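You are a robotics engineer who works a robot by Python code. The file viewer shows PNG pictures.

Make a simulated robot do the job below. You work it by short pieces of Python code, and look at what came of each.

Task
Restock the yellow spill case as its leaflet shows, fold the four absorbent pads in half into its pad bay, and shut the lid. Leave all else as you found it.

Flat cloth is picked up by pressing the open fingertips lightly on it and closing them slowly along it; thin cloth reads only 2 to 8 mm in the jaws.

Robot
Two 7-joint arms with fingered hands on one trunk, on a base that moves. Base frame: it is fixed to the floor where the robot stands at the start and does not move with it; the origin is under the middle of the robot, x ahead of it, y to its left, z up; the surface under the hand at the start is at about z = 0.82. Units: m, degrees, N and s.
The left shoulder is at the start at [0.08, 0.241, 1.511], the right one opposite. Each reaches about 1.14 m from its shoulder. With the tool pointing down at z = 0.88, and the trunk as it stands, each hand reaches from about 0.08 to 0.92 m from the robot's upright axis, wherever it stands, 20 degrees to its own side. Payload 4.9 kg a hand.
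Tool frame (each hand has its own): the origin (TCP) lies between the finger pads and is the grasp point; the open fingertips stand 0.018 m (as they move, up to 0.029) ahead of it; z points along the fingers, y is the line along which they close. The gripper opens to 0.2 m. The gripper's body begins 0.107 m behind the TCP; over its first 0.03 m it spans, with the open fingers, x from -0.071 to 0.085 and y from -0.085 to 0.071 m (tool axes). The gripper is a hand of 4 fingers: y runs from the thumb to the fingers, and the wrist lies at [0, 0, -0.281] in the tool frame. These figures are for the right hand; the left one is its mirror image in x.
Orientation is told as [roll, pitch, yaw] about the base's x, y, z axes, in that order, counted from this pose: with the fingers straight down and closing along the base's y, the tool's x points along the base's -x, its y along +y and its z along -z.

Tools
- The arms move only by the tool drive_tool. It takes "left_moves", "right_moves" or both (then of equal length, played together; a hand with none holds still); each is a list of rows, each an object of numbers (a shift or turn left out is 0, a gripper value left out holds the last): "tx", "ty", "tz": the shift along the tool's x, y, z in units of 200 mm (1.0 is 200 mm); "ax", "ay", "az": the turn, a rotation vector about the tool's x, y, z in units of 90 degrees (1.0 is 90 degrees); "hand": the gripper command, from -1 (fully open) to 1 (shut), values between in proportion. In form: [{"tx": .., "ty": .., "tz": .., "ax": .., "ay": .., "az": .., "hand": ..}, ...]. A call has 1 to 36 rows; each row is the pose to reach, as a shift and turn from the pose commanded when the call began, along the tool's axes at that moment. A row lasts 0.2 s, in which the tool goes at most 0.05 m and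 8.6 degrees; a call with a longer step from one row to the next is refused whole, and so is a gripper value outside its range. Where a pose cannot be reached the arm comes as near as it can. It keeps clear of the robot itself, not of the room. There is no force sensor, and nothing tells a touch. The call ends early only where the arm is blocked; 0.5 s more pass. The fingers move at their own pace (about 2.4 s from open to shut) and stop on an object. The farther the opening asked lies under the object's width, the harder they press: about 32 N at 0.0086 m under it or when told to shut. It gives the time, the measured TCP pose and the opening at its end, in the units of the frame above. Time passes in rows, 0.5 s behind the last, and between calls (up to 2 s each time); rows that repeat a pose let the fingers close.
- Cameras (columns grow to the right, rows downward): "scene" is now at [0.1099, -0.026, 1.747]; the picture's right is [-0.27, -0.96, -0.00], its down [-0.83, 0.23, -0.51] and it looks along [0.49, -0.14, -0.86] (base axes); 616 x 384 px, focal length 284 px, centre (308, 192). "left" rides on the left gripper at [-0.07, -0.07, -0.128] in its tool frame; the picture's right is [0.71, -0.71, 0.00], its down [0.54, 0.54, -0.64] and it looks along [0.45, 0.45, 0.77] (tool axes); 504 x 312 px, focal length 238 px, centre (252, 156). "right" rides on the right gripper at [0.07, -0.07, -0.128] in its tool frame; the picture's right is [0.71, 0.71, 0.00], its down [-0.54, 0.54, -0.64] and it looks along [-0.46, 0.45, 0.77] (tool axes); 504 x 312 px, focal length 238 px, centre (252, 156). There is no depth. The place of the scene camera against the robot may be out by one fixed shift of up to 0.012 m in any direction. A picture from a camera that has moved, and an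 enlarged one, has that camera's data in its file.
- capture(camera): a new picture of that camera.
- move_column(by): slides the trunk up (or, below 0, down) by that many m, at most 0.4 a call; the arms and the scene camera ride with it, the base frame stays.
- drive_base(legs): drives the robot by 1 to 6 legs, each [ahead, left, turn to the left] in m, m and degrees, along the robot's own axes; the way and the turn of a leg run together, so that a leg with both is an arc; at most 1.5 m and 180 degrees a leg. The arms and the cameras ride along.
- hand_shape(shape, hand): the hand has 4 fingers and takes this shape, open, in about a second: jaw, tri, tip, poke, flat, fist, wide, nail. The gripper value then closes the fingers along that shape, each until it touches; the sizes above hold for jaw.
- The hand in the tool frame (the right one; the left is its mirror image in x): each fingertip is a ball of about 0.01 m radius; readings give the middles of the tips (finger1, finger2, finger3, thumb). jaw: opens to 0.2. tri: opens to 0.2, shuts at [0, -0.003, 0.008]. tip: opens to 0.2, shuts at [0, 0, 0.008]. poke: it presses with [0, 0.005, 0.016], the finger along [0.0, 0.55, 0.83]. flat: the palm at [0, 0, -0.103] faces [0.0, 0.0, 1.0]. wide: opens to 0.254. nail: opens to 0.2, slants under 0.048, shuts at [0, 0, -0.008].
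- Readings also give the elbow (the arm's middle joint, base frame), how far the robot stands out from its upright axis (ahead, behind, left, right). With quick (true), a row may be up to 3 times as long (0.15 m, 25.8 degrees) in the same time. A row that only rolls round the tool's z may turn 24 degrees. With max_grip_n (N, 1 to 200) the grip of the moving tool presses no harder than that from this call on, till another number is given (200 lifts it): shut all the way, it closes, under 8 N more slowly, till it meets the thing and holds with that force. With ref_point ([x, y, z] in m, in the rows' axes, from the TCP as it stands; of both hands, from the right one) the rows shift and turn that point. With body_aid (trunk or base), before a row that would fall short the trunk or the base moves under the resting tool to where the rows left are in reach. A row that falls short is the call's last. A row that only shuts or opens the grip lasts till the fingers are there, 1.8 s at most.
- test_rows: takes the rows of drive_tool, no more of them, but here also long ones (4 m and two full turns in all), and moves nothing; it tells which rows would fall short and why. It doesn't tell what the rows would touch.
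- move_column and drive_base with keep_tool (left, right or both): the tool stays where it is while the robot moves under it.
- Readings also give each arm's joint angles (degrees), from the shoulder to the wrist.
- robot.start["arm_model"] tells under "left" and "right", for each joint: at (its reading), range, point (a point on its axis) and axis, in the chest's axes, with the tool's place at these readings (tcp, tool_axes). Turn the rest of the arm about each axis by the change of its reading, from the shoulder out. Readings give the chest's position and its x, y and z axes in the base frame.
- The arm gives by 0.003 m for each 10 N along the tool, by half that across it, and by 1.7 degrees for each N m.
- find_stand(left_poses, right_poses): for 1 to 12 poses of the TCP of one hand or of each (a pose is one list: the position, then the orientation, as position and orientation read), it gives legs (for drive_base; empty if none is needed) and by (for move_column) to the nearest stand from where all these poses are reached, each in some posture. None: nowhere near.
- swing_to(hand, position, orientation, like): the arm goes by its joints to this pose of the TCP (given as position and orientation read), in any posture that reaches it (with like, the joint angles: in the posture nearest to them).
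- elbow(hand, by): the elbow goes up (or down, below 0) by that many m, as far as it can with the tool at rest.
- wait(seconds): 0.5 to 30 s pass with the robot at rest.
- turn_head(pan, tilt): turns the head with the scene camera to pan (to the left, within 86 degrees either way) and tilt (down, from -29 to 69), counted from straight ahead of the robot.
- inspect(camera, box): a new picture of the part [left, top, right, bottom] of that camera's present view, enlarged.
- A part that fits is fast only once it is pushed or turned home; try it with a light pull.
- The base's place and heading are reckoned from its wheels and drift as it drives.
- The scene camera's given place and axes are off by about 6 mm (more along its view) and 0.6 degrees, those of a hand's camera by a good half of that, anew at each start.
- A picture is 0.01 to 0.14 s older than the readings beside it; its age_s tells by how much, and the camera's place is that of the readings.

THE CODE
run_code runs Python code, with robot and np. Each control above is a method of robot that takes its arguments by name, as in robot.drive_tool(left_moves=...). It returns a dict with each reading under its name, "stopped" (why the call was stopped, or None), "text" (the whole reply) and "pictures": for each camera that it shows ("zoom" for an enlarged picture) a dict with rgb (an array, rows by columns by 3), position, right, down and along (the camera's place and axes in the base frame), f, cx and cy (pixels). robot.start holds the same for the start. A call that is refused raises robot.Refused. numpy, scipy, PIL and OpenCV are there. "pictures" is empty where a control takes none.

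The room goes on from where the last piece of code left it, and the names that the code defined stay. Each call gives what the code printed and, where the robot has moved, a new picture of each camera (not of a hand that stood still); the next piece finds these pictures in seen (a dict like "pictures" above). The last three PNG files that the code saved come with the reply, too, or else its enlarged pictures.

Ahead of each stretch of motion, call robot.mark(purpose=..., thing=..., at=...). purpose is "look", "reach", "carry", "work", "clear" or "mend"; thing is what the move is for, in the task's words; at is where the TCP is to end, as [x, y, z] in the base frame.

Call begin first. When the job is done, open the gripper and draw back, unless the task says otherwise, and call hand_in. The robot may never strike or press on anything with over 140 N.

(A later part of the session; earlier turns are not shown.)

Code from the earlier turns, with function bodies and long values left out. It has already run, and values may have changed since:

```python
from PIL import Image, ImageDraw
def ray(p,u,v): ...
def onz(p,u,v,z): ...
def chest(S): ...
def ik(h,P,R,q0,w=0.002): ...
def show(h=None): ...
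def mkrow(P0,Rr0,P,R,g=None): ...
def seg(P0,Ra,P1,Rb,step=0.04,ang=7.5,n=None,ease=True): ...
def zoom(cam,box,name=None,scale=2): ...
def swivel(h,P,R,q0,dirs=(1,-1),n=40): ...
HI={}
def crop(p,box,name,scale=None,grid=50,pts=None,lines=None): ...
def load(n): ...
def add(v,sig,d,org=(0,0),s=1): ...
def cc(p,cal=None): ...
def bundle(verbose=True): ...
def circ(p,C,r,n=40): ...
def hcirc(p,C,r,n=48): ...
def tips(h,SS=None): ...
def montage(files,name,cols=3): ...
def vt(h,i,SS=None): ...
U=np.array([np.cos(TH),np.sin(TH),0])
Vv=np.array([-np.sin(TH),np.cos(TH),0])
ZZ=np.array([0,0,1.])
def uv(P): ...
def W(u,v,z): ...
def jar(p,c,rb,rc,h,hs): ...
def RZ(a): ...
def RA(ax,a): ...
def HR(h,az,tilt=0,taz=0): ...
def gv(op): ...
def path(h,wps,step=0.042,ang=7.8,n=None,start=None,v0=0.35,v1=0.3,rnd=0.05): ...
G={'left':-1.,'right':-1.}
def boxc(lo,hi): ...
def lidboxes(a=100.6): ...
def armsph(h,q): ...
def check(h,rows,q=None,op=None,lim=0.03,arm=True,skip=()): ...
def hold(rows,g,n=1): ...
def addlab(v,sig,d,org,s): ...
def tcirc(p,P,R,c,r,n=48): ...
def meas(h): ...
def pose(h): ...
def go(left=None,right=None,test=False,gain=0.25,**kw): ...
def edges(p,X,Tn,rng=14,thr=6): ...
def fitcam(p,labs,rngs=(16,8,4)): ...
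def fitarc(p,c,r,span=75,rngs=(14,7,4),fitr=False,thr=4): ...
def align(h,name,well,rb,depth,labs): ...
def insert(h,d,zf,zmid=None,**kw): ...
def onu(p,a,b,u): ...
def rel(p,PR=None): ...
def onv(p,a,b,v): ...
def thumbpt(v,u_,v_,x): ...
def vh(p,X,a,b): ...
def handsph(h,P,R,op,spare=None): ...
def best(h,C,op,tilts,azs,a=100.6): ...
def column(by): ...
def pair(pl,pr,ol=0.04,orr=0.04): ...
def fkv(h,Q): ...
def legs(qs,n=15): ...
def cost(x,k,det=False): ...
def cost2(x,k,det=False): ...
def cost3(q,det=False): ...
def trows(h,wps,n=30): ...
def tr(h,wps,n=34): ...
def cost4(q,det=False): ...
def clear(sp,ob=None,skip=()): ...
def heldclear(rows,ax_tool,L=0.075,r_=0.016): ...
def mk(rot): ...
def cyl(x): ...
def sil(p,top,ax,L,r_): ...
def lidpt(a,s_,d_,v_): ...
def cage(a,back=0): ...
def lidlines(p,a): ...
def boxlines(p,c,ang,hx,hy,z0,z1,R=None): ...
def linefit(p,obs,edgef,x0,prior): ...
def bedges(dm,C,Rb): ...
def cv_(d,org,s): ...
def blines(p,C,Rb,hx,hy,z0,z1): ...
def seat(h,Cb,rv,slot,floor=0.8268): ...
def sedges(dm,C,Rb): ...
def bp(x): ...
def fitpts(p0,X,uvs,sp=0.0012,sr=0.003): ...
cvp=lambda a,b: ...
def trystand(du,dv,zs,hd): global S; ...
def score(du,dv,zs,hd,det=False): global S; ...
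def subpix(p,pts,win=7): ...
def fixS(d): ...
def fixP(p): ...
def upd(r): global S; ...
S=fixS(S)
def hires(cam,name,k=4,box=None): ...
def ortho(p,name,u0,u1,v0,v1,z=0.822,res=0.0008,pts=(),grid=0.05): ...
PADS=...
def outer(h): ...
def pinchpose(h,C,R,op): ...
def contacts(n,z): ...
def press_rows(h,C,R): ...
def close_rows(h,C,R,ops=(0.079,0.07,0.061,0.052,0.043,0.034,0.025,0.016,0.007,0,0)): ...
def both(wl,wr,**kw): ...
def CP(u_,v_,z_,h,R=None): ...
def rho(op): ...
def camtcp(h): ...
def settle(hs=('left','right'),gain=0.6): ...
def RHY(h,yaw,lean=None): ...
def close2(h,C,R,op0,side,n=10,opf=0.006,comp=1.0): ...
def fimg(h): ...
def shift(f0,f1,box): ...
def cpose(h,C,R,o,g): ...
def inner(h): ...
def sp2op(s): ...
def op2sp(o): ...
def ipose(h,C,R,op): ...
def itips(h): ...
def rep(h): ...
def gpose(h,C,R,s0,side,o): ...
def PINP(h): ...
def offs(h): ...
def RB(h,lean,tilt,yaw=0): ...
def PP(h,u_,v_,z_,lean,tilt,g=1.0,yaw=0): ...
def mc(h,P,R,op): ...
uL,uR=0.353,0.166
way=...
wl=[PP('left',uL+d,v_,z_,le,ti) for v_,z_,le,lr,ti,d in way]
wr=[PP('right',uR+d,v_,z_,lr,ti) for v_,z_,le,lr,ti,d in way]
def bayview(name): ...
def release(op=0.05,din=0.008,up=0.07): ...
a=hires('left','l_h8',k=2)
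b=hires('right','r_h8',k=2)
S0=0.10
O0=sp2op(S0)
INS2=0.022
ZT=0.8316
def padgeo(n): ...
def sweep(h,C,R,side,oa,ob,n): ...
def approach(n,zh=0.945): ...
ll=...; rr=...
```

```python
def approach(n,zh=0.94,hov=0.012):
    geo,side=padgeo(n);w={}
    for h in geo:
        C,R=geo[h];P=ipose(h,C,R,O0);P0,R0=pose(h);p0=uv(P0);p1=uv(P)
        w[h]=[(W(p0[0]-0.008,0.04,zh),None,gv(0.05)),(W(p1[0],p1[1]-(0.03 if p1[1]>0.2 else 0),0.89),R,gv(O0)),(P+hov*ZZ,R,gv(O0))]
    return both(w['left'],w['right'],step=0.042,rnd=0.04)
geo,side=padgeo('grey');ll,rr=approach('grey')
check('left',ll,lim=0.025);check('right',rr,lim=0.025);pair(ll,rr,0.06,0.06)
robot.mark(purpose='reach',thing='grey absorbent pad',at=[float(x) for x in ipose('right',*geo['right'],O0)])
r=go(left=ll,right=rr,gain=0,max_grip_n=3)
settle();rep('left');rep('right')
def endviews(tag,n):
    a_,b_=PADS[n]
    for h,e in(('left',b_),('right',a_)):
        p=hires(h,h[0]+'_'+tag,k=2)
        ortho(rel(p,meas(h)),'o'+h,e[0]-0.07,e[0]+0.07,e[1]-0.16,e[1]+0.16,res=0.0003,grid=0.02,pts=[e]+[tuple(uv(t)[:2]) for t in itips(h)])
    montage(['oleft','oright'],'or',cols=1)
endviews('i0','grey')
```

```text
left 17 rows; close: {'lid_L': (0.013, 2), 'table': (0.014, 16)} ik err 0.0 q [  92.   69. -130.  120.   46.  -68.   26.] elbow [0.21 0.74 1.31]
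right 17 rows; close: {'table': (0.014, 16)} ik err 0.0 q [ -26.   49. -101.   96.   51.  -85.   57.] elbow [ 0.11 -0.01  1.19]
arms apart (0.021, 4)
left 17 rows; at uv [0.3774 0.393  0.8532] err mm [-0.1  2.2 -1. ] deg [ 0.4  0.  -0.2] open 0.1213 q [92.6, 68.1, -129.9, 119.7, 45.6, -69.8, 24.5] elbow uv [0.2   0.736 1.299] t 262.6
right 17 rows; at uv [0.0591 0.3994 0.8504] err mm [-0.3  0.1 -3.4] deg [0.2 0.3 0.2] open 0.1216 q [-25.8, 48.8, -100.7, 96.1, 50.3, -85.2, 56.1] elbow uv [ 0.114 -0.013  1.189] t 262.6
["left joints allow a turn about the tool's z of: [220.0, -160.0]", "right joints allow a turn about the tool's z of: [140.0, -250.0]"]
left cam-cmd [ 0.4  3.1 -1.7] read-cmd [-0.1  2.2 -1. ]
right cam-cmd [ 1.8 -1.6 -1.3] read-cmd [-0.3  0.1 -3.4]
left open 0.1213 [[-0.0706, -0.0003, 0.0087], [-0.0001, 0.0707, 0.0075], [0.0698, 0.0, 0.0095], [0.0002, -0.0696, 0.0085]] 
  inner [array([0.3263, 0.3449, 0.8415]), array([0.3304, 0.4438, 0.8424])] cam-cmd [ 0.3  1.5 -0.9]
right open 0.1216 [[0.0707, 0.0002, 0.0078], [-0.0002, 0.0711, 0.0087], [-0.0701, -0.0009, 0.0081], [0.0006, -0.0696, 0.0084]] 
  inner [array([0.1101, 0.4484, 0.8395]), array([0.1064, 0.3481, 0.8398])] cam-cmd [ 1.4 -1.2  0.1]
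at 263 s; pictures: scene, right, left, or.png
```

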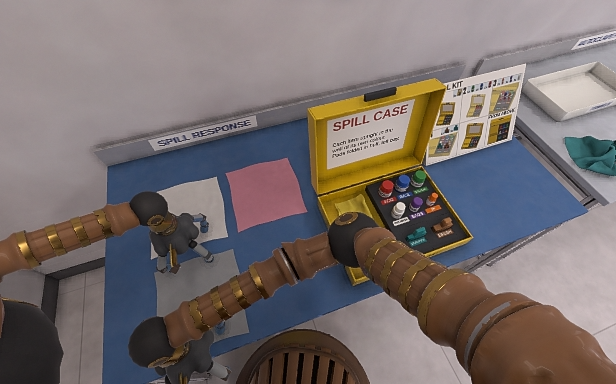

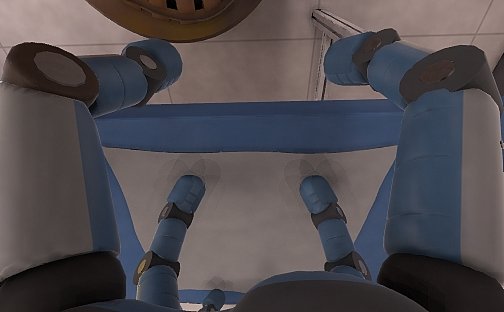

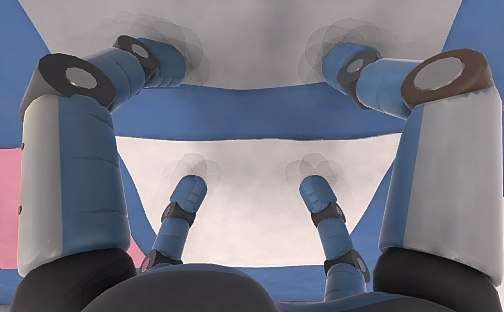

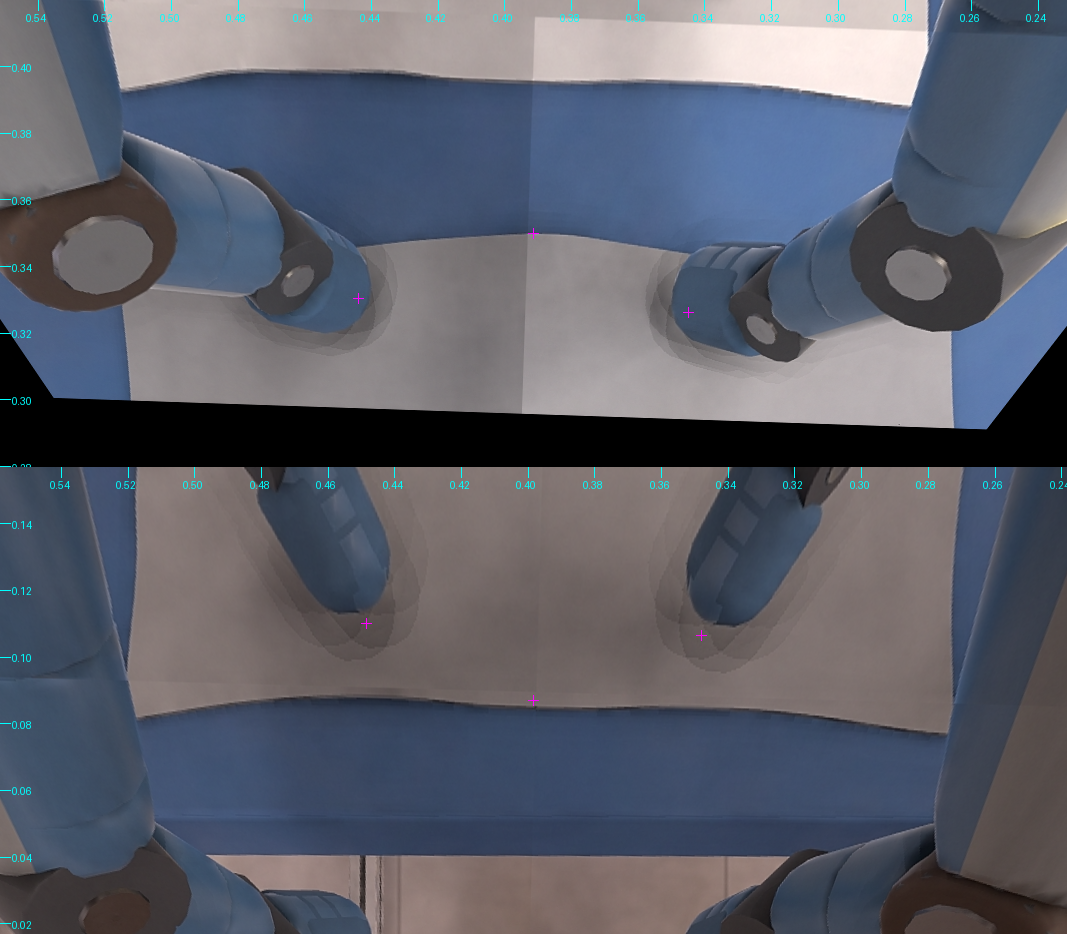

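```python
geo['left']=(geo['left'][0]-0.005*U-0.001*Vv,geo['left'][1]);geo['right']=(geo['right'][0]-0.002*Vv+0.0003*ZZ,geo['right'][1])
def down_and_sweep(geo,side,ob,n):
    out={}
    for h,(C,R) in geo.items():
        out[h]=path(h,[(ipose(h,C,R,O0),R,gv(O0))],n=3)+sweep(h,C,R,side,O0,ob,n)
    return out['left'],out['right']
ll,rr=down_and_sweep(geo,side,0.0544,17)
robot.mark(purpose='reach',thing='grey absorbent pad',at=[float(x) for x in gpose('right',*geo['right'],S0,side,0.015)])
r=go(left=ll,right=rr,gain=0);rep('left');rep('right')
def handviews(tag):
    a=hires('left','l_'+tag,k=3);b=hires('right','r_'+tag,k=3)
    Image.fromarray(np.vstack([a['rgb'][60:660,200:1312],b['rgb'][240:900,200:1312]])).save('hands.png')
handviews('i1')
```

```text
left 20 rows; at uv [0.3475 0.3661 0.8429] err mm [-0.3 -0.2  2. ] deg [ 0.1  0.1 -0.2] open 0.0606 q [92.1, 65.1, -132.4, 121.6, 41.5, -71.7, 28.4] elbow uv [0.195 0.725 1.279] t 267.1
right 20 rows; at uv [0.0822 0.3736 0.8405] err mm [-0.6  1.  -0.5] deg [0.2 0.3 0.2] open 0.0572 q [-21.5, 49.2, -103.0, 96.3, 50.3, -83.7, 53.3] elbow uv [ 0.113 -0.035  1.191] t 267.1
["left joints allow a turn about the tool's z of: [220.0, -160.0]", "right joints allow a turn about the tool's z of: [150.0, -240.0]"]
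left open 0.0606 [[-0.0376, 0.0004, 0.0071], [0.0004, 0.0375, 0.0064], [0.0381, 0.0001, 0.0072], [0.0003, -0.0375, 0.007]] 
  inner [array([0.3208, 0.3401, 0.8344]), array([0.3224, 0.3937, 0.8346])] cam-cmd [0.4 0.1 2.3]
right open 0.0572 [[0.0371, 0.0001, 0.0067], [0.0001, 0.0366, 0.0076], [-0.0371, 0.0006, 0.0085], [-0.0002, -0.0359, 0.0059]] 
  inner [array([0.1081, 0.399 , 0.8318]), array([0.1078, 0.3472, 0.8306])] cam-cmd [-1.  -0.5  1.6]
at 267 s; pictures: scene, right, left, hands.png
```

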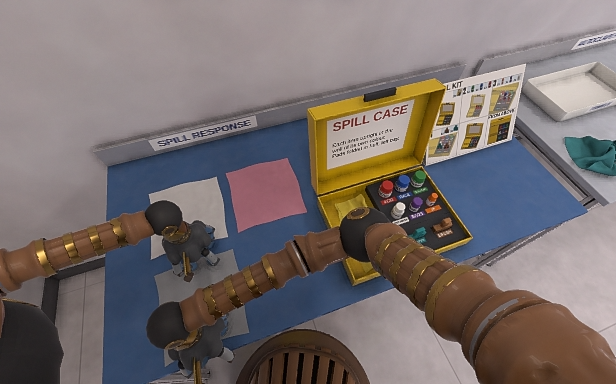

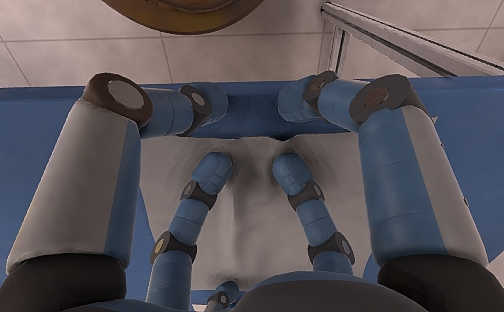

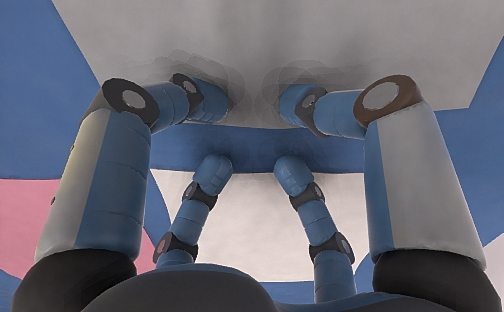

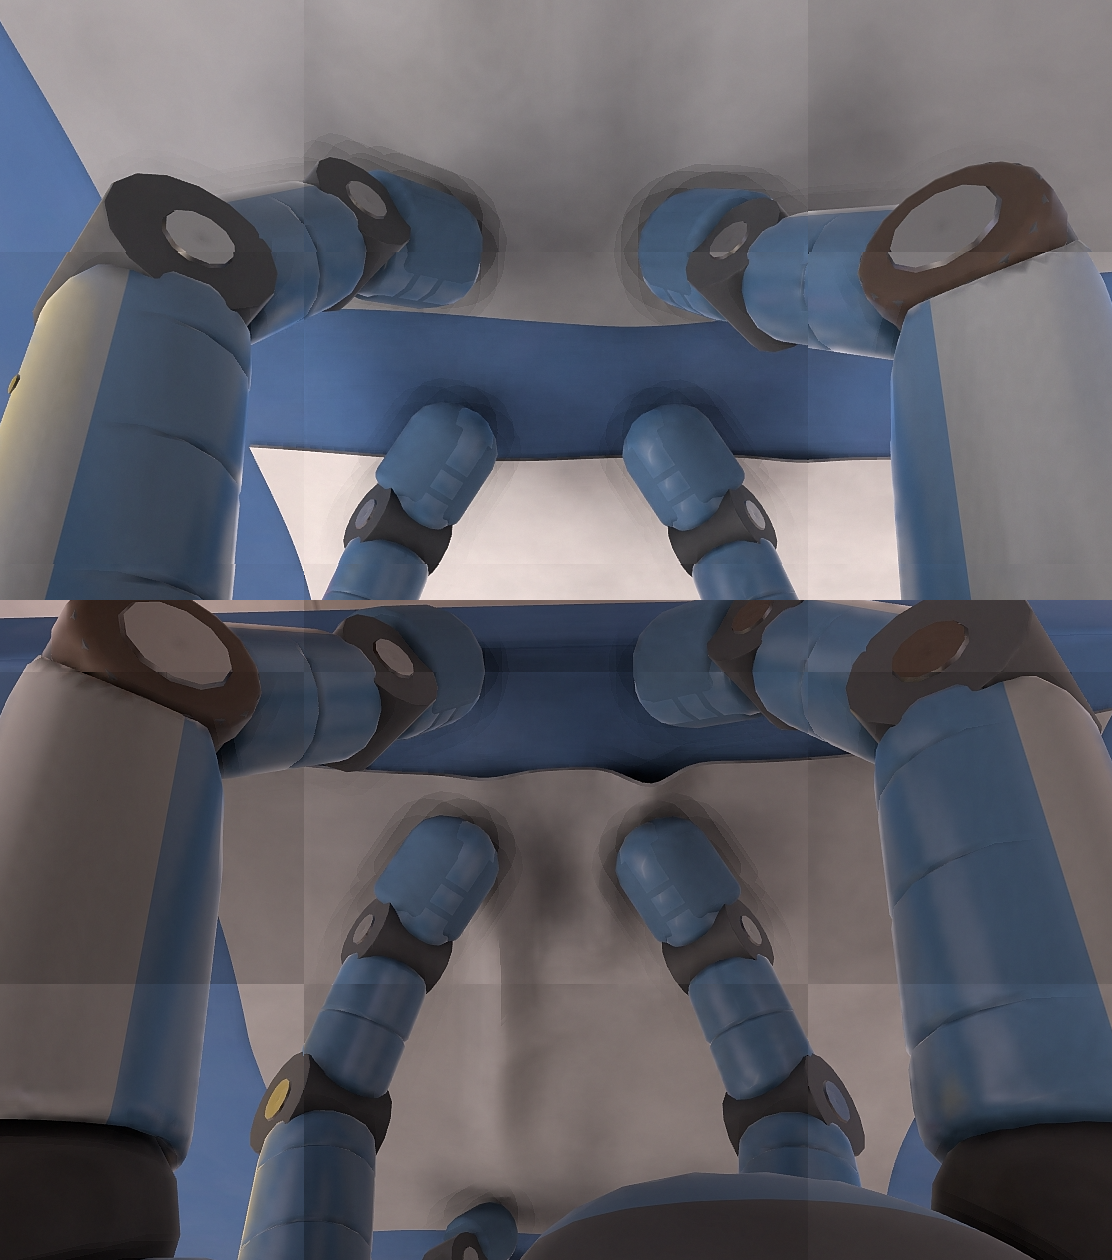

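```python
endviews('i1','grey')
s=hires('scene','s_i1',k=4,box=[140,190,260,384])
_=ortho(cc(s),'or2',0.03,0.45,0.2,0.6,res=0.0005,pts=[(0.345,0.518),(0.340,0.268),(0.083,0.524),(0.078,0.274)])
print(S['left_fingertips'],S['right_fingertips'])
```

```text
[[-0.0376, 0.0004, 0.0071], [0.0004, 0.0375, 0.0064], [0.0381, 0.0001, 0.0072], [0.0003, -0.0375, 0.007]] [[0.0371, 0.0001, 0.0067], [0.0001, 0.0366, 0.0076], [-0.0371, 0.0006, 0.0085], [-0.0002, -0.0359, 0.0059]]
at 267 s; pictures: or.png, or2.png
```

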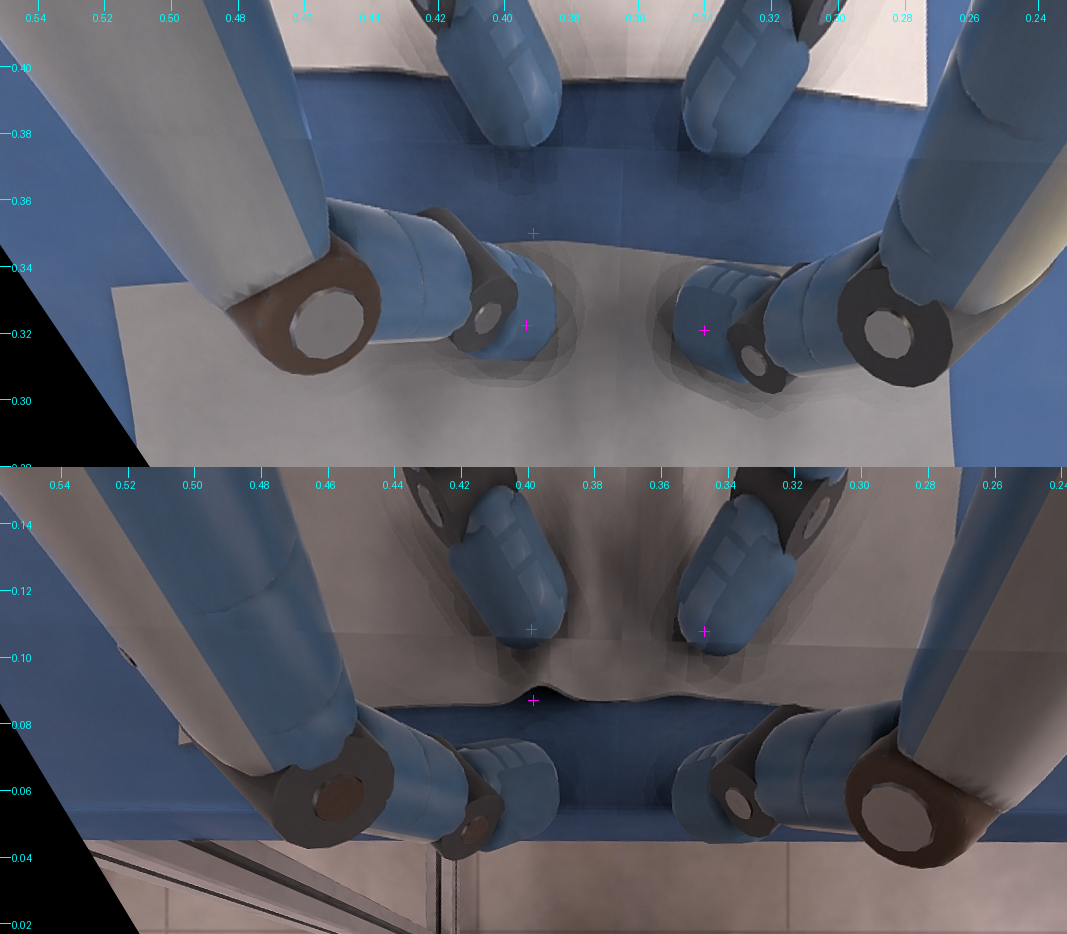

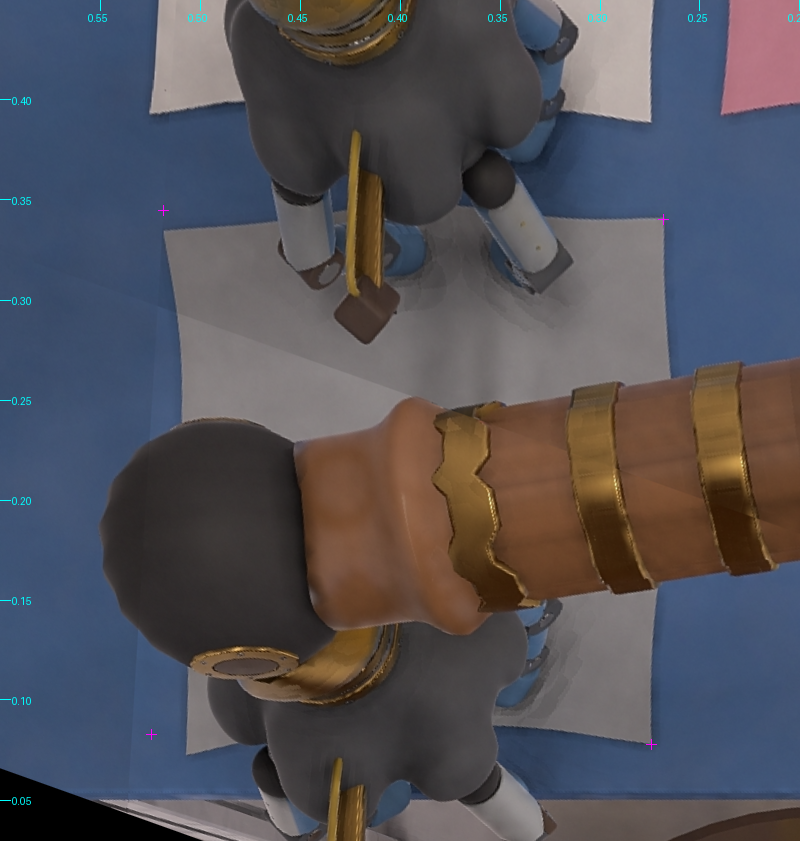

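```python
OD=0.072;TIL=-7;ZD=0.8300
def lead(h):
    """tool direction of the inner finger on the +v side"""
    return np.array([0,-1,0.]) if h=='left' else np.array([0,1,0.])
def fpose(h,F,R,op): return np.array(F)-R@(lead(h)*rho(op)+[0,0,0.008])
RD={h:RA(U,TIL)@geo[h][1] for h in geo}
for h in RD: print(h,[uv(RD[h]@(np.array(d)*rho(OD))).round(4) for d in([1,0,0],[0,1,0],[-1,0,0],[0,-1,0])],uv(RD[h]@lead(h)))
F0={'left':W(0.322,0.438,ZD),'right':W(0.106,0.428,ZD)};DR={'left':0.082,'right':0.068}
out={}
for h in F0:
    P,R=pose(h);Pd=fpose(h,F0[h],RD[h],OD)
    out[h]=[(P+0.012*ZZ,R,gv(OD)),(Pd+0.014*ZZ,RD[h],gv(OD)),(Pd,RD[h],gv(OD))]
ll,rr=both(out['left'],out['right'],step=0.016,rnd=0.005)
def drag(h,n=9):
    t=np.linspace(0,1,n+1)[1:];t=0.5*t+0.5*(3*t*t-2*t**3)
    return [(fpose(h,F0[h]+side*DR[h]*x,RD[h],OD),RD[h],gv(OD)) for x in t]
check('left',ll+drag('left'),lim=0.02);check('right',rr+drag('right'),lim=0.02)
go(left=ll+drag('left'),right=rr+drag('right'),test=True)
```

```text
right [array([-0.0313,  0.0329, -0.0026]), array([ 0.033 ,  0.0309, -0.0052]), array([ 0.0313, -0.0329,  0.0026]), array([-0.033 , -0.0309,  0.0052])] [ 0.725   0.6792 -0.1145]
left [array([ 0.033 ,  0.0313, -0.0021]), array([ 0.0313, -0.0326,  0.0057]), array([-0.033 , -0.0313,  0.0021]), array([-0.0313,  0.0326, -0.0057])] [-0.6871  0.7157 -0.1252]
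left 15 rows; close: {'table': (0.0, 5)} ik err 0.0 q [  92.   62. -131.  121.   43.  -67.   27.] elbow [0.19 0.72 1.26]
right 15 rows; close: {'table': (0.0, 5)} ik err 0.0 q [ -20.   50. -106.   99.   52.  -90.   56.] elbow [ 0.12 -0.04  1.2 ]
15 rows: every row is in reach
left fingertips at the last pose, as now bent (base frame): [[0.271, 0.344, 0.839], [0.321, 0.352, 0.842], [0.315, 0.402, 0.836], [0.264, 0.395, 0.833]]
right fingertips at the last pose, as now bent (base frame): [[-0.015, 0.358, 0.834], [0.037, 0.364, 0.832], [0.043, 0.313, 0.838], [-0.008, 0.307, 0.84]]
at 267 s; pictures: scene
```

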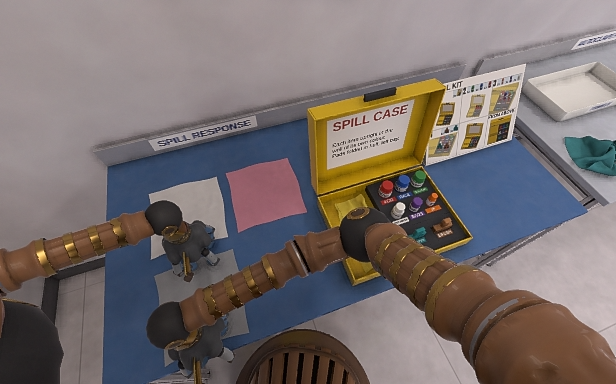

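```python
robot.mark(purpose='mend',thing='grey absorbent pad',at=[float(x) for x in drag('right')[-1][0]])
r=go(left=ll,right=rr,gain=0);rep('left');rep('right')
r=go(left=drag('left')[:5],right=drag('right')[:5],gain=0);rep('left');rep('right')
handviews('i2')
s=hires('scene','s_i2',k=4,box=[140,190,260,384])
_=ortho(cc(s),'or2',0.03,0.45,0.2,0.6,res=0.0005,pts=[(0.335,0.518),(0.340,0.268),(0.074,0.506),(0.078,0.274)])
```

```text
left 6 rows; at uv [0.3527 0.404  0.8444] err mm [-0.1 -2.4  0.8] deg [-0.   0.3 -0.1] open 0.0713 q [97.0, 72.0, -135.0, 120.6, 47.7, -57.6, 22.0] elbow uv [0.172 0.765 1.326] t 269.0
right 6 rows; at uv [0.0727 0.3993 0.8434] err mm [-0.7  1.2  0.3] deg [ 0.2 -0.1  0.2] open 0.0721 q [-32.0, 50.3, -98.3, 89.0, 53.4, -89.4, 55.3] elbow uv [0.116 0.024 1.203] t 269.0
["left joints allow a turn about the tool's z of: [210.0, -160.0]", "right joints allow a turn about the tool's z of: [140.0, -240.0]"]
left open 0.0713 [[-0.0453, -0.0002, 0.0078], [0.0009, 0.0451, 0.0079], [0.0457, -0.0001, 0.0081], [0.0, -0.0448, 0.0081]] 
  inner [array([0.3201, 0.3721, 0.8389]), array([0.3223, 0.4351, 0.8309])] cam-cmd [-0.  -1.3  2.2]
right open 0.0721 [[0.0456, -0.0007, 0.0084], [-0.0003, 0.0448, 0.0085], [-0.0459, 0.0, 0.008], [-0.0002, -0.0462, 0.0078]] 
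  inner [array([0.1049, 0.4286, 0.83  ]), array([0.104 , 0.3652, 0.8381])] cam-cmd [-1.  -1.1  1.6]
left 5 rows; at uv [0.3516 0.3599 0.8449] err mm [0.  0.1 1.3] deg [ 0.3  0.5 -0.2] open 0.0718 q [93.1, 68.5, -133.4, 121.2, 45.6, -61.9, 26.3] elbow uv [0.194 0.742 1.3  ] t 270.3
right 5 rows; at uv [0.0707 0.3609 0.8448] err mm [-1.6  1.6  1.7] deg [0.4 0.  0.3] open 0.072 q [-25.5, 50.2, -102.4, 94.8, 52.2, -89.7, 55.9] elbow uv [ 0.115 -0.016  1.195] t 270.3
["left joints allow a turn about the tool's z of: [220.0, -160.0]", "right joints allow a turn about the tool's z of: [150.0, -240.0]"]
left open 0.0718 [[-0.0453, -0.0002, 0.0078], [0.0009, 0.0451, 0.0079], [0.0457, -0.0001, 0.0081], [0.0001, -0.0473, 0.0083]] 
  inner [array([0.3189, 0.3281, 0.8394]), array([0.3196, 0.393 , 0.8312])] cam-cmd [ 1.6 -0.9  1.8]
right open 0.072 [[0.0456, -0.0007, 0.0084], [-0.0016, 0.0451, 0.0081], [-0.0459, 0.0, 0.008], [-0.0002, -0.0462, 0.0078]] 
  inner [array([0.1041, 0.3897, 0.8319]), array([0.1021, 0.3269, 0.8393])] cam-cmd [-1.8 -0.1  1.6]
at 270 s; pictures: scene, right, left, hands.png, or2.png
```

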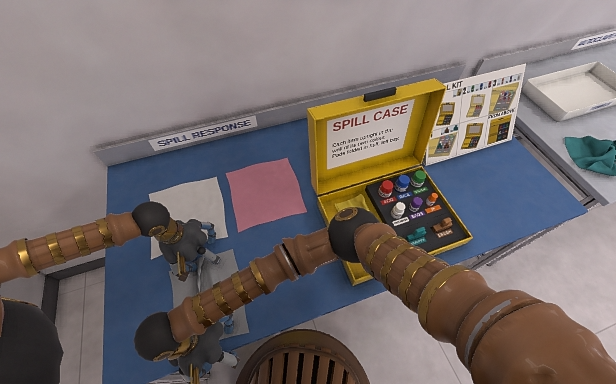

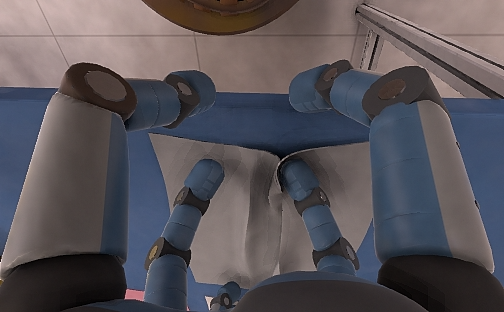

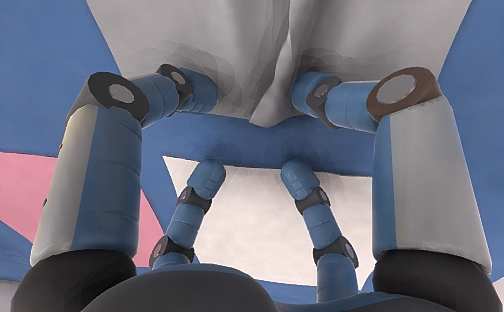

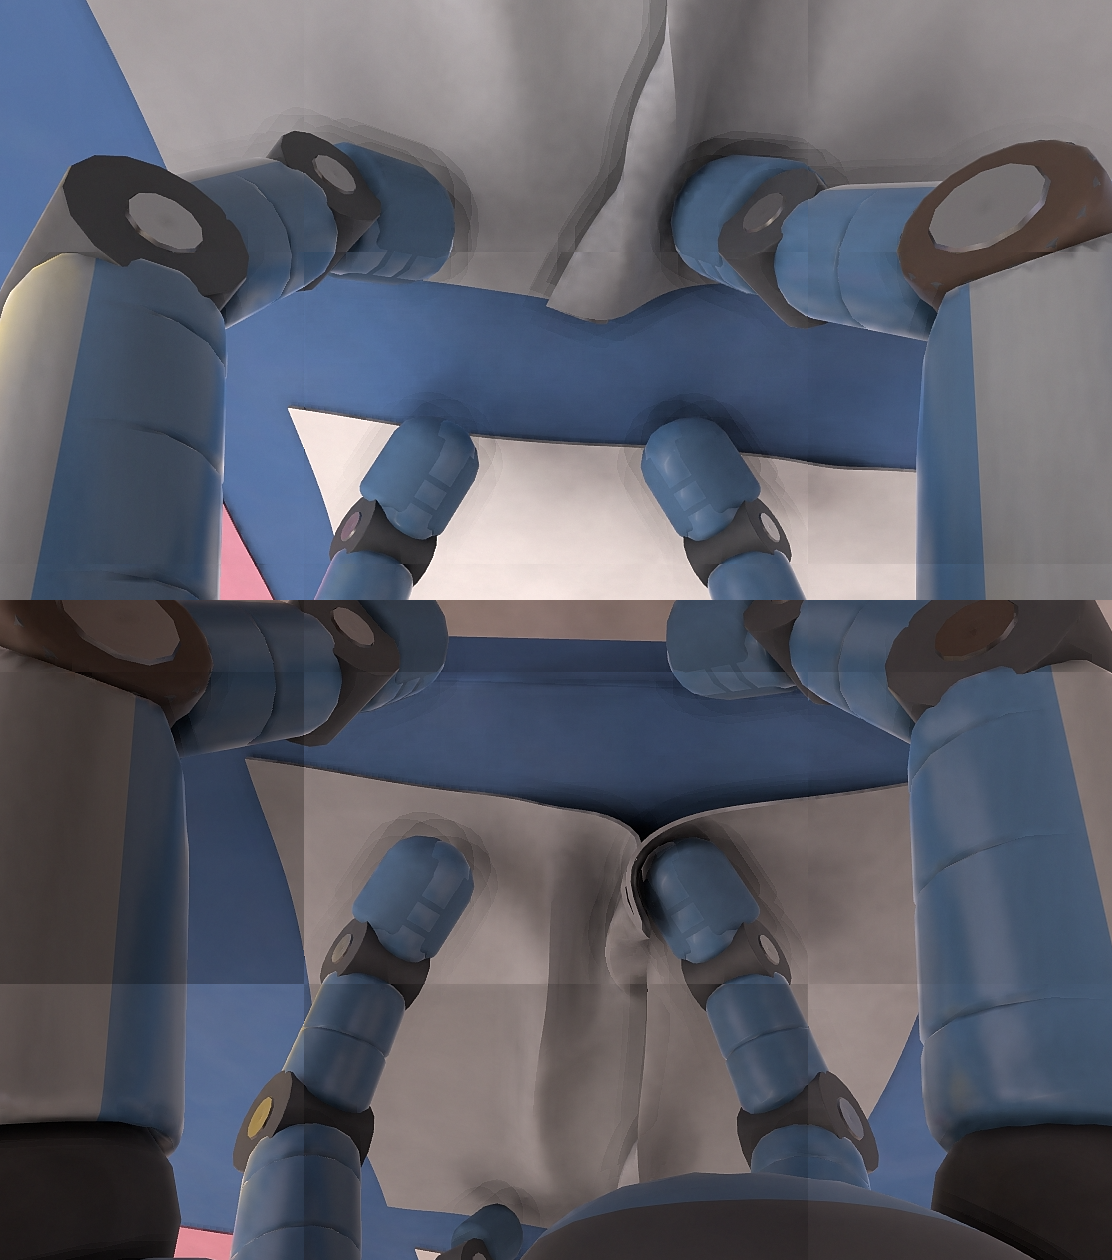

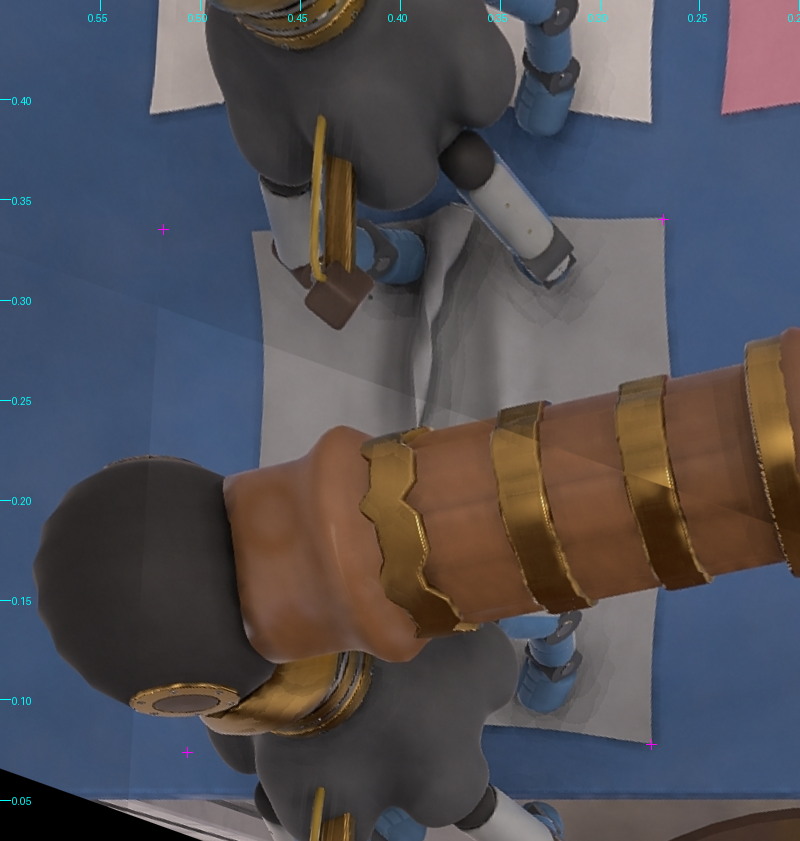

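```python
r=go(left=drag('left')[5:],right=drag('right')[5:],gain=0);rep('left');rep('right')
handviews('i3')
s=hires('scene','s_i3',k=4,box=[140,190,260,384])
_=ortho(cc(s),'or2',0.03,0.45,0.2,0.6,res=0.0005,pts=[(0.335,0.518),(0.340,0.268),(0.074,0.506),(0.078,0.274)])
```

```text
left 4 rows; at uv [0.3511 0.3239 0.8454] err mm [ 0.5 -0.5  1.8] deg [-0.   0.3 -0.1] open 0.0717 q [90.2, 65.5, -132.0, 121.2, 44.1, -64.7, 29.4] elbow uv [0.209 0.719 1.281] t 271.6
right 4 rows; at uv [0.0693 0.3328 0.8437] err mm [-2.3  2.7  0.6] deg [ 0.4 -0.1  0.3] open 0.072 q [-20.6, 49.9, -105.3, 98.6, 51.0, -90.2, 55.8] elbow uv [ 0.119 -0.042  1.192] t 271.6
["left joints allow a turn about the tool's z of: [230.0, -160.0]", "right joints allow a turn about the tool's z of: [150.0, -240.0]"]
left open 0.0717 [[-0.0453, -0.0002, 0.0078], [0.0009, 0.0451, 0.0079], [0.0457, -0.0001, 0.0081], [0.0009, -0.0444, 0.0086]] 
  inner [array([0.3185, 0.292 , 0.8399]), array([0.3217, 0.3553, 0.8314])] cam-cmd [ 1.4 -0.2  3.3]
right open 0.072 [[0.0456, -0.0007, 0.0084], [0.0003, 0.0461, 0.008], [-0.0459, 0.0, 0.008], [-0.0002, -0.0462, 0.0078]] 
  inner [array([0.102 , 0.3636, 0.8308]), array([0.1006, 0.2988, 0.8382])] cam-cmd [-1.4 -0.3  1.9]
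at 272 s; pictures: scene, right, left, hands.png, or2.png
```

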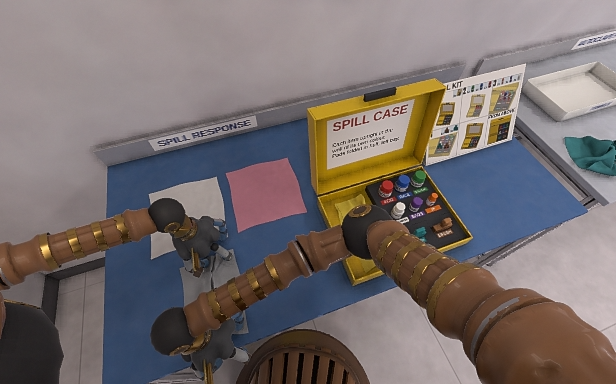

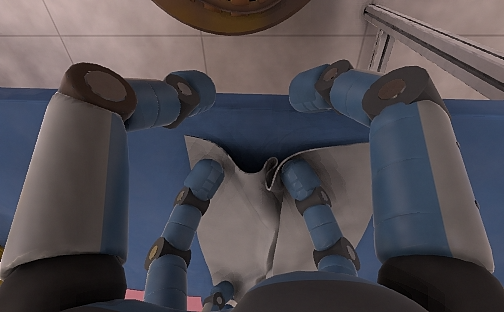

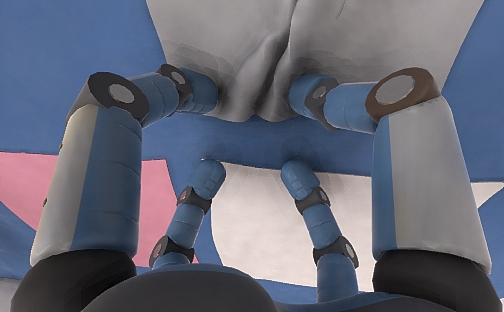

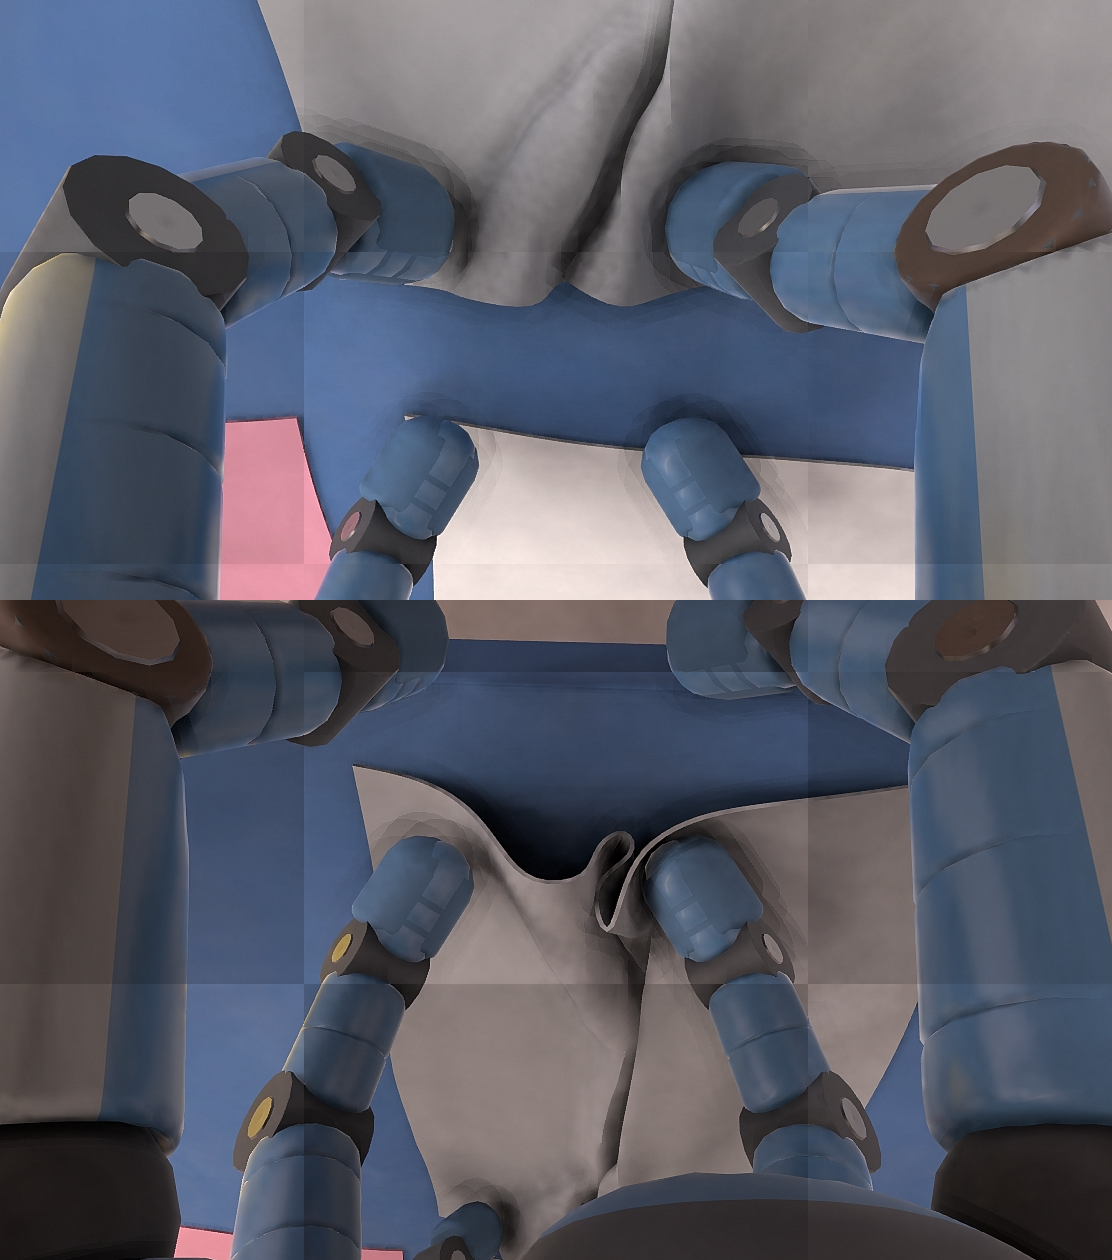

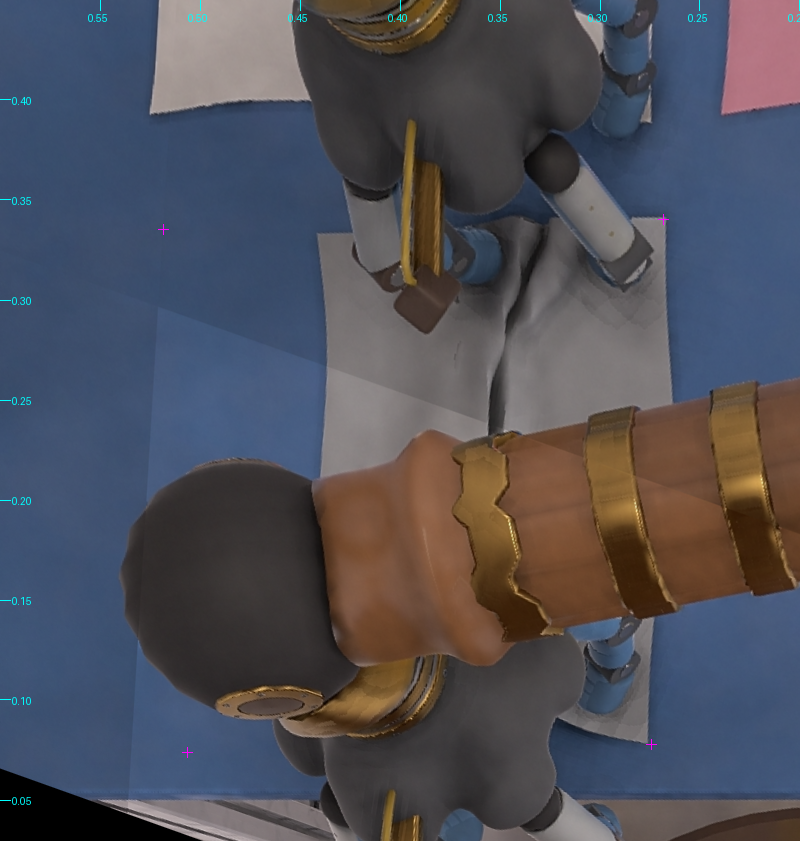

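```python
def onu(p,x,y,u_):
    o,d=ray(p,x,y);return o+d*(u_-o@U)/(d@U)
b=rel(HI['r_i3'],meas('right'))
for nm,(x,y) in dict(apex1=(608,930),valley=(620,832),arch=(552,880),cornerR=(353,766),footL=(760,805)).items():
    print(nm,uv(onu(b,x+200,y-600+240,0.083)),uv(onz(b,x+200,y-600+240,0.822)))
a=hires('left','l_i3',k=4);b=hires('right','r_i3',k=4)
Image.fromarray(a['rgb']).crop((750,100,1350,560)).resize((1200,920),Image.BICUBIC).save('lh.png')
Image.fromarray(b['rgb']).crop((700,500,1400,1248)).resize((1050,1122),Image.BICUBIC).save('rh.png')
zoom('scene',[190,250,230,285],'z1',scale=1.6)
```

```text
apex1 [0.083  0.3456 0.8709] [0.1334 0.3436 0.822 ]
valley [0.083  0.3465 0.838 ] [0.0955 0.3461 0.822 ]
arch [0.083  0.3322 0.8566] [0.1144 0.327  0.822 ]
cornerR [0.083  0.2711 0.8144] [0.0779 0.2748 0.822 ]
footL [0.083 0.381 0.824] [0.0844 0.3814 0.822 ]
at 272 s; pictures: lh.png, rh.png, z1.png
```

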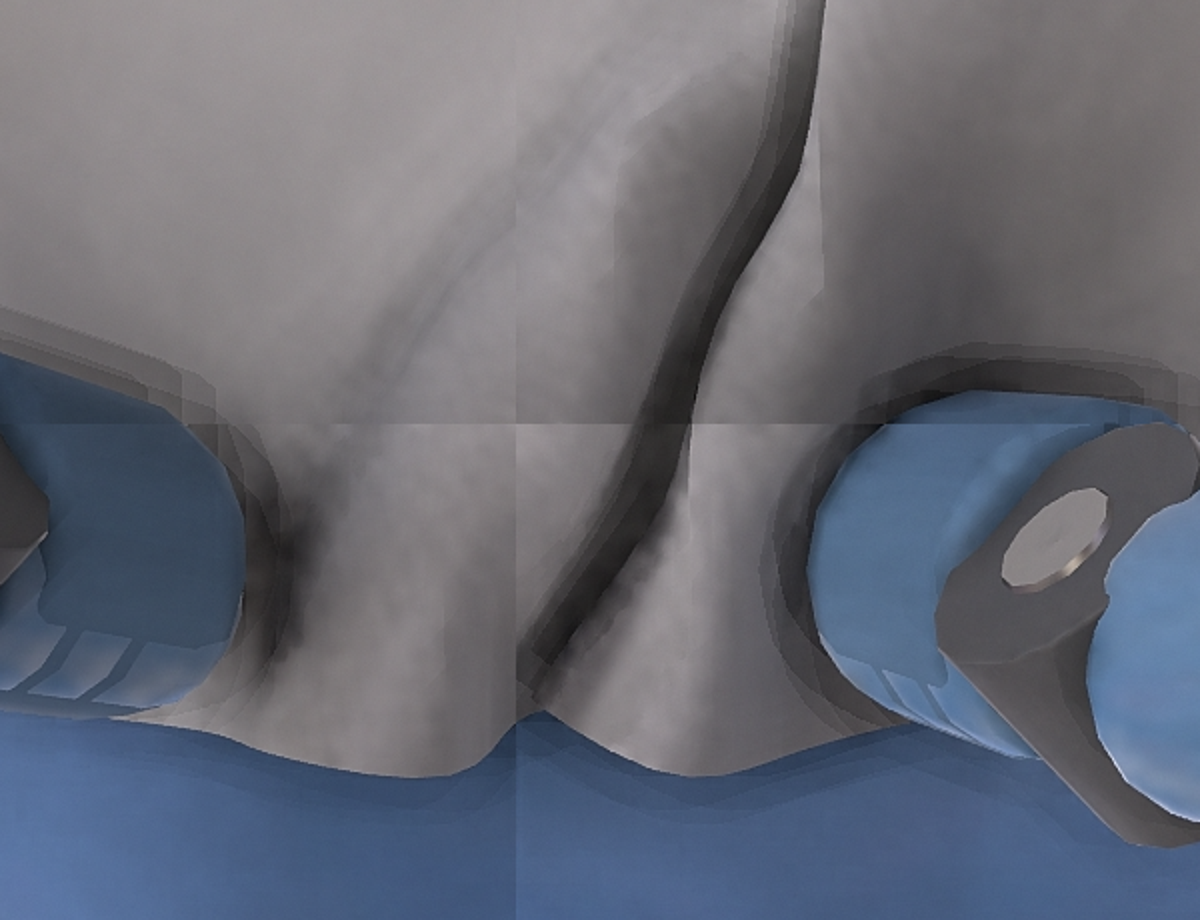

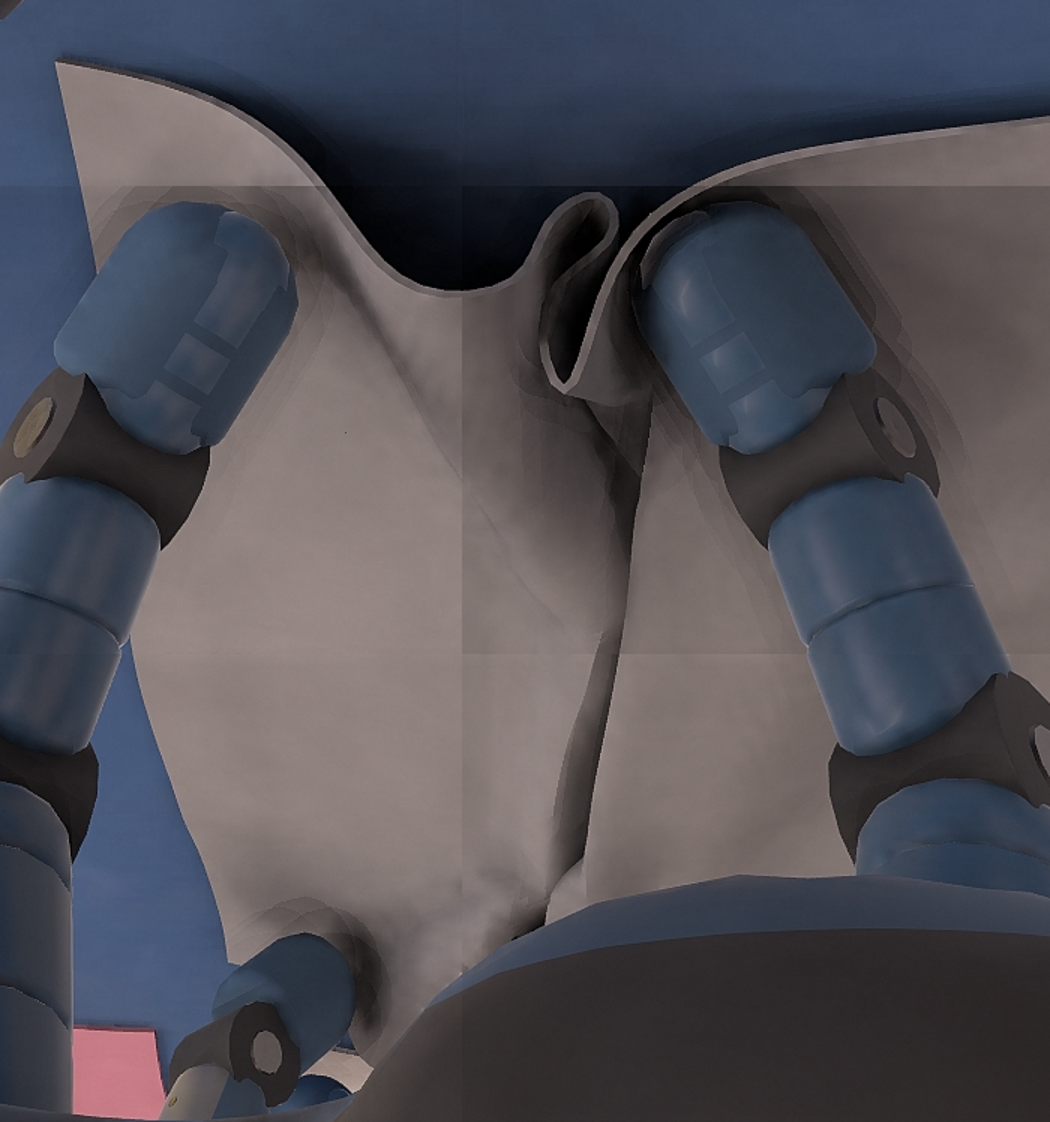

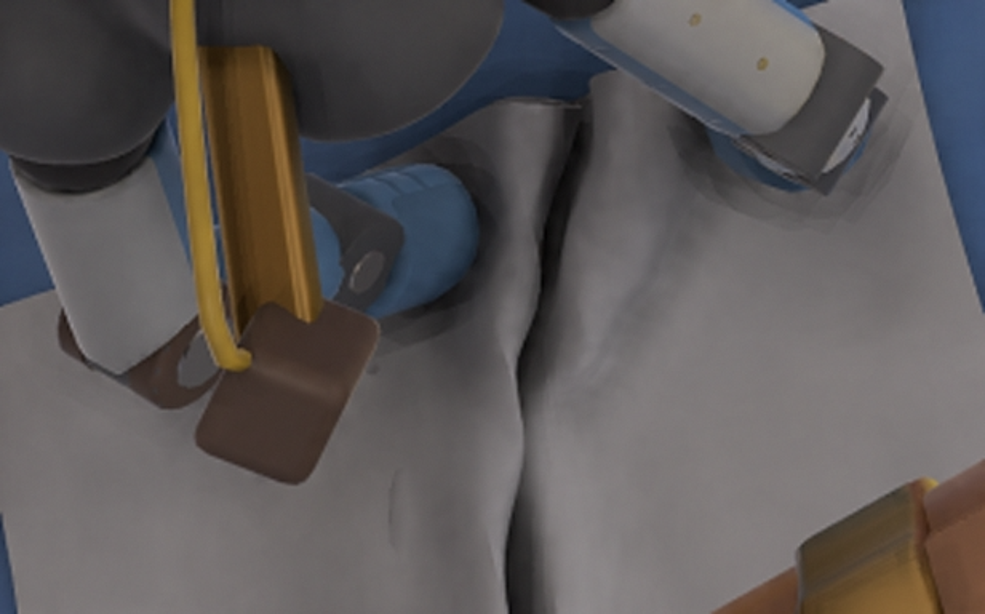

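```python
F1={h:F0[h]+side*DR[h] for h in F0}
def frow(h,F,til,op,g=None): 
    R=RA(U,til)@geo[h][1];return (fpose(h,F,R,op),R,gv(op) if g is None else g)
O2=sp2op(op2sp(OD)+0.024)
rr=[frow('right',F1['right']+0.0005*ZZ,t,OD) for t in(-3.5,0)]+[frow('right',F1['right']+0.0005*ZZ,0,o) for o in np.linspace(OD,O2,5)[1:]]+[frow('right',F1['right'],t,O2) for t in(0,-4,-7)]
ll=[frow('left',F1['left'],t,o) for t,o in zip(np.linspace(-7,-5,9),np.linspace(OD,0.036,10)[1:])]
robot.mark(purpose='reach',thing='grey absorbent pad',at=[float(x) for x in F1['right']])
r=go(left=ll,right=rr,gain=0);rep('left');rep('right')
handviews('i4')
```

```text
left 9 rows; at uv [0.3403 0.337  0.8417] err mm [2.  0.1 1. ] deg [-0.  -0.1  0.2] open 0.055 q [91.2, 65.7, -133.8, 122.4, 41.6, -66.2, 31.0] elbow uv [0.202 0.724 1.283] t 273.9
right 9 rows; at uv [0.0582 0.3193 0.8468] err mm [-1.   0.7  1.7] deg [ 0.1 -0.   0.2] open 0.1063 q [-18.7, 49.6, -106.8, 101.2, 50.5, -91.1, 57.1] elbow uv [ 0.111 -0.053  1.19 ] t 273.9
["left joints allow a turn about the tool's z of: [230.0, -160.0]", "right joints allow a turn about the tool's z of: [150.0, -250.0]"]
left open 0.055 [[-0.0321, -0.0002, 0.0073], [-0.0002, 0.0329, 0.0068], [0.0331, -0.0002, 0.0065], [-0.0002, -0.0345, 0.0072]] 
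  inner [array([0.3173, 0.3144, 0.8351]), array([0.3168, 0.361 , 0.8311])] cam-cmd [ 1.3 -1.   1.5]
right open 0.1063 [[0.0632, 0.0002, 0.0084], [-0.0002, 0.063, 0.0077], [-0.0634, -0.0001, 0.0088], [-0.0005, -0.0629, 0.0074]] 
  inner [array([0.1036, 0.3611, 0.8321]), array([0.1015, 0.2724, 0.8417])] cam-cmd [-1.8 -0.7  2.8]
at 274 s; pictures: scene, right, left, hands.png
```

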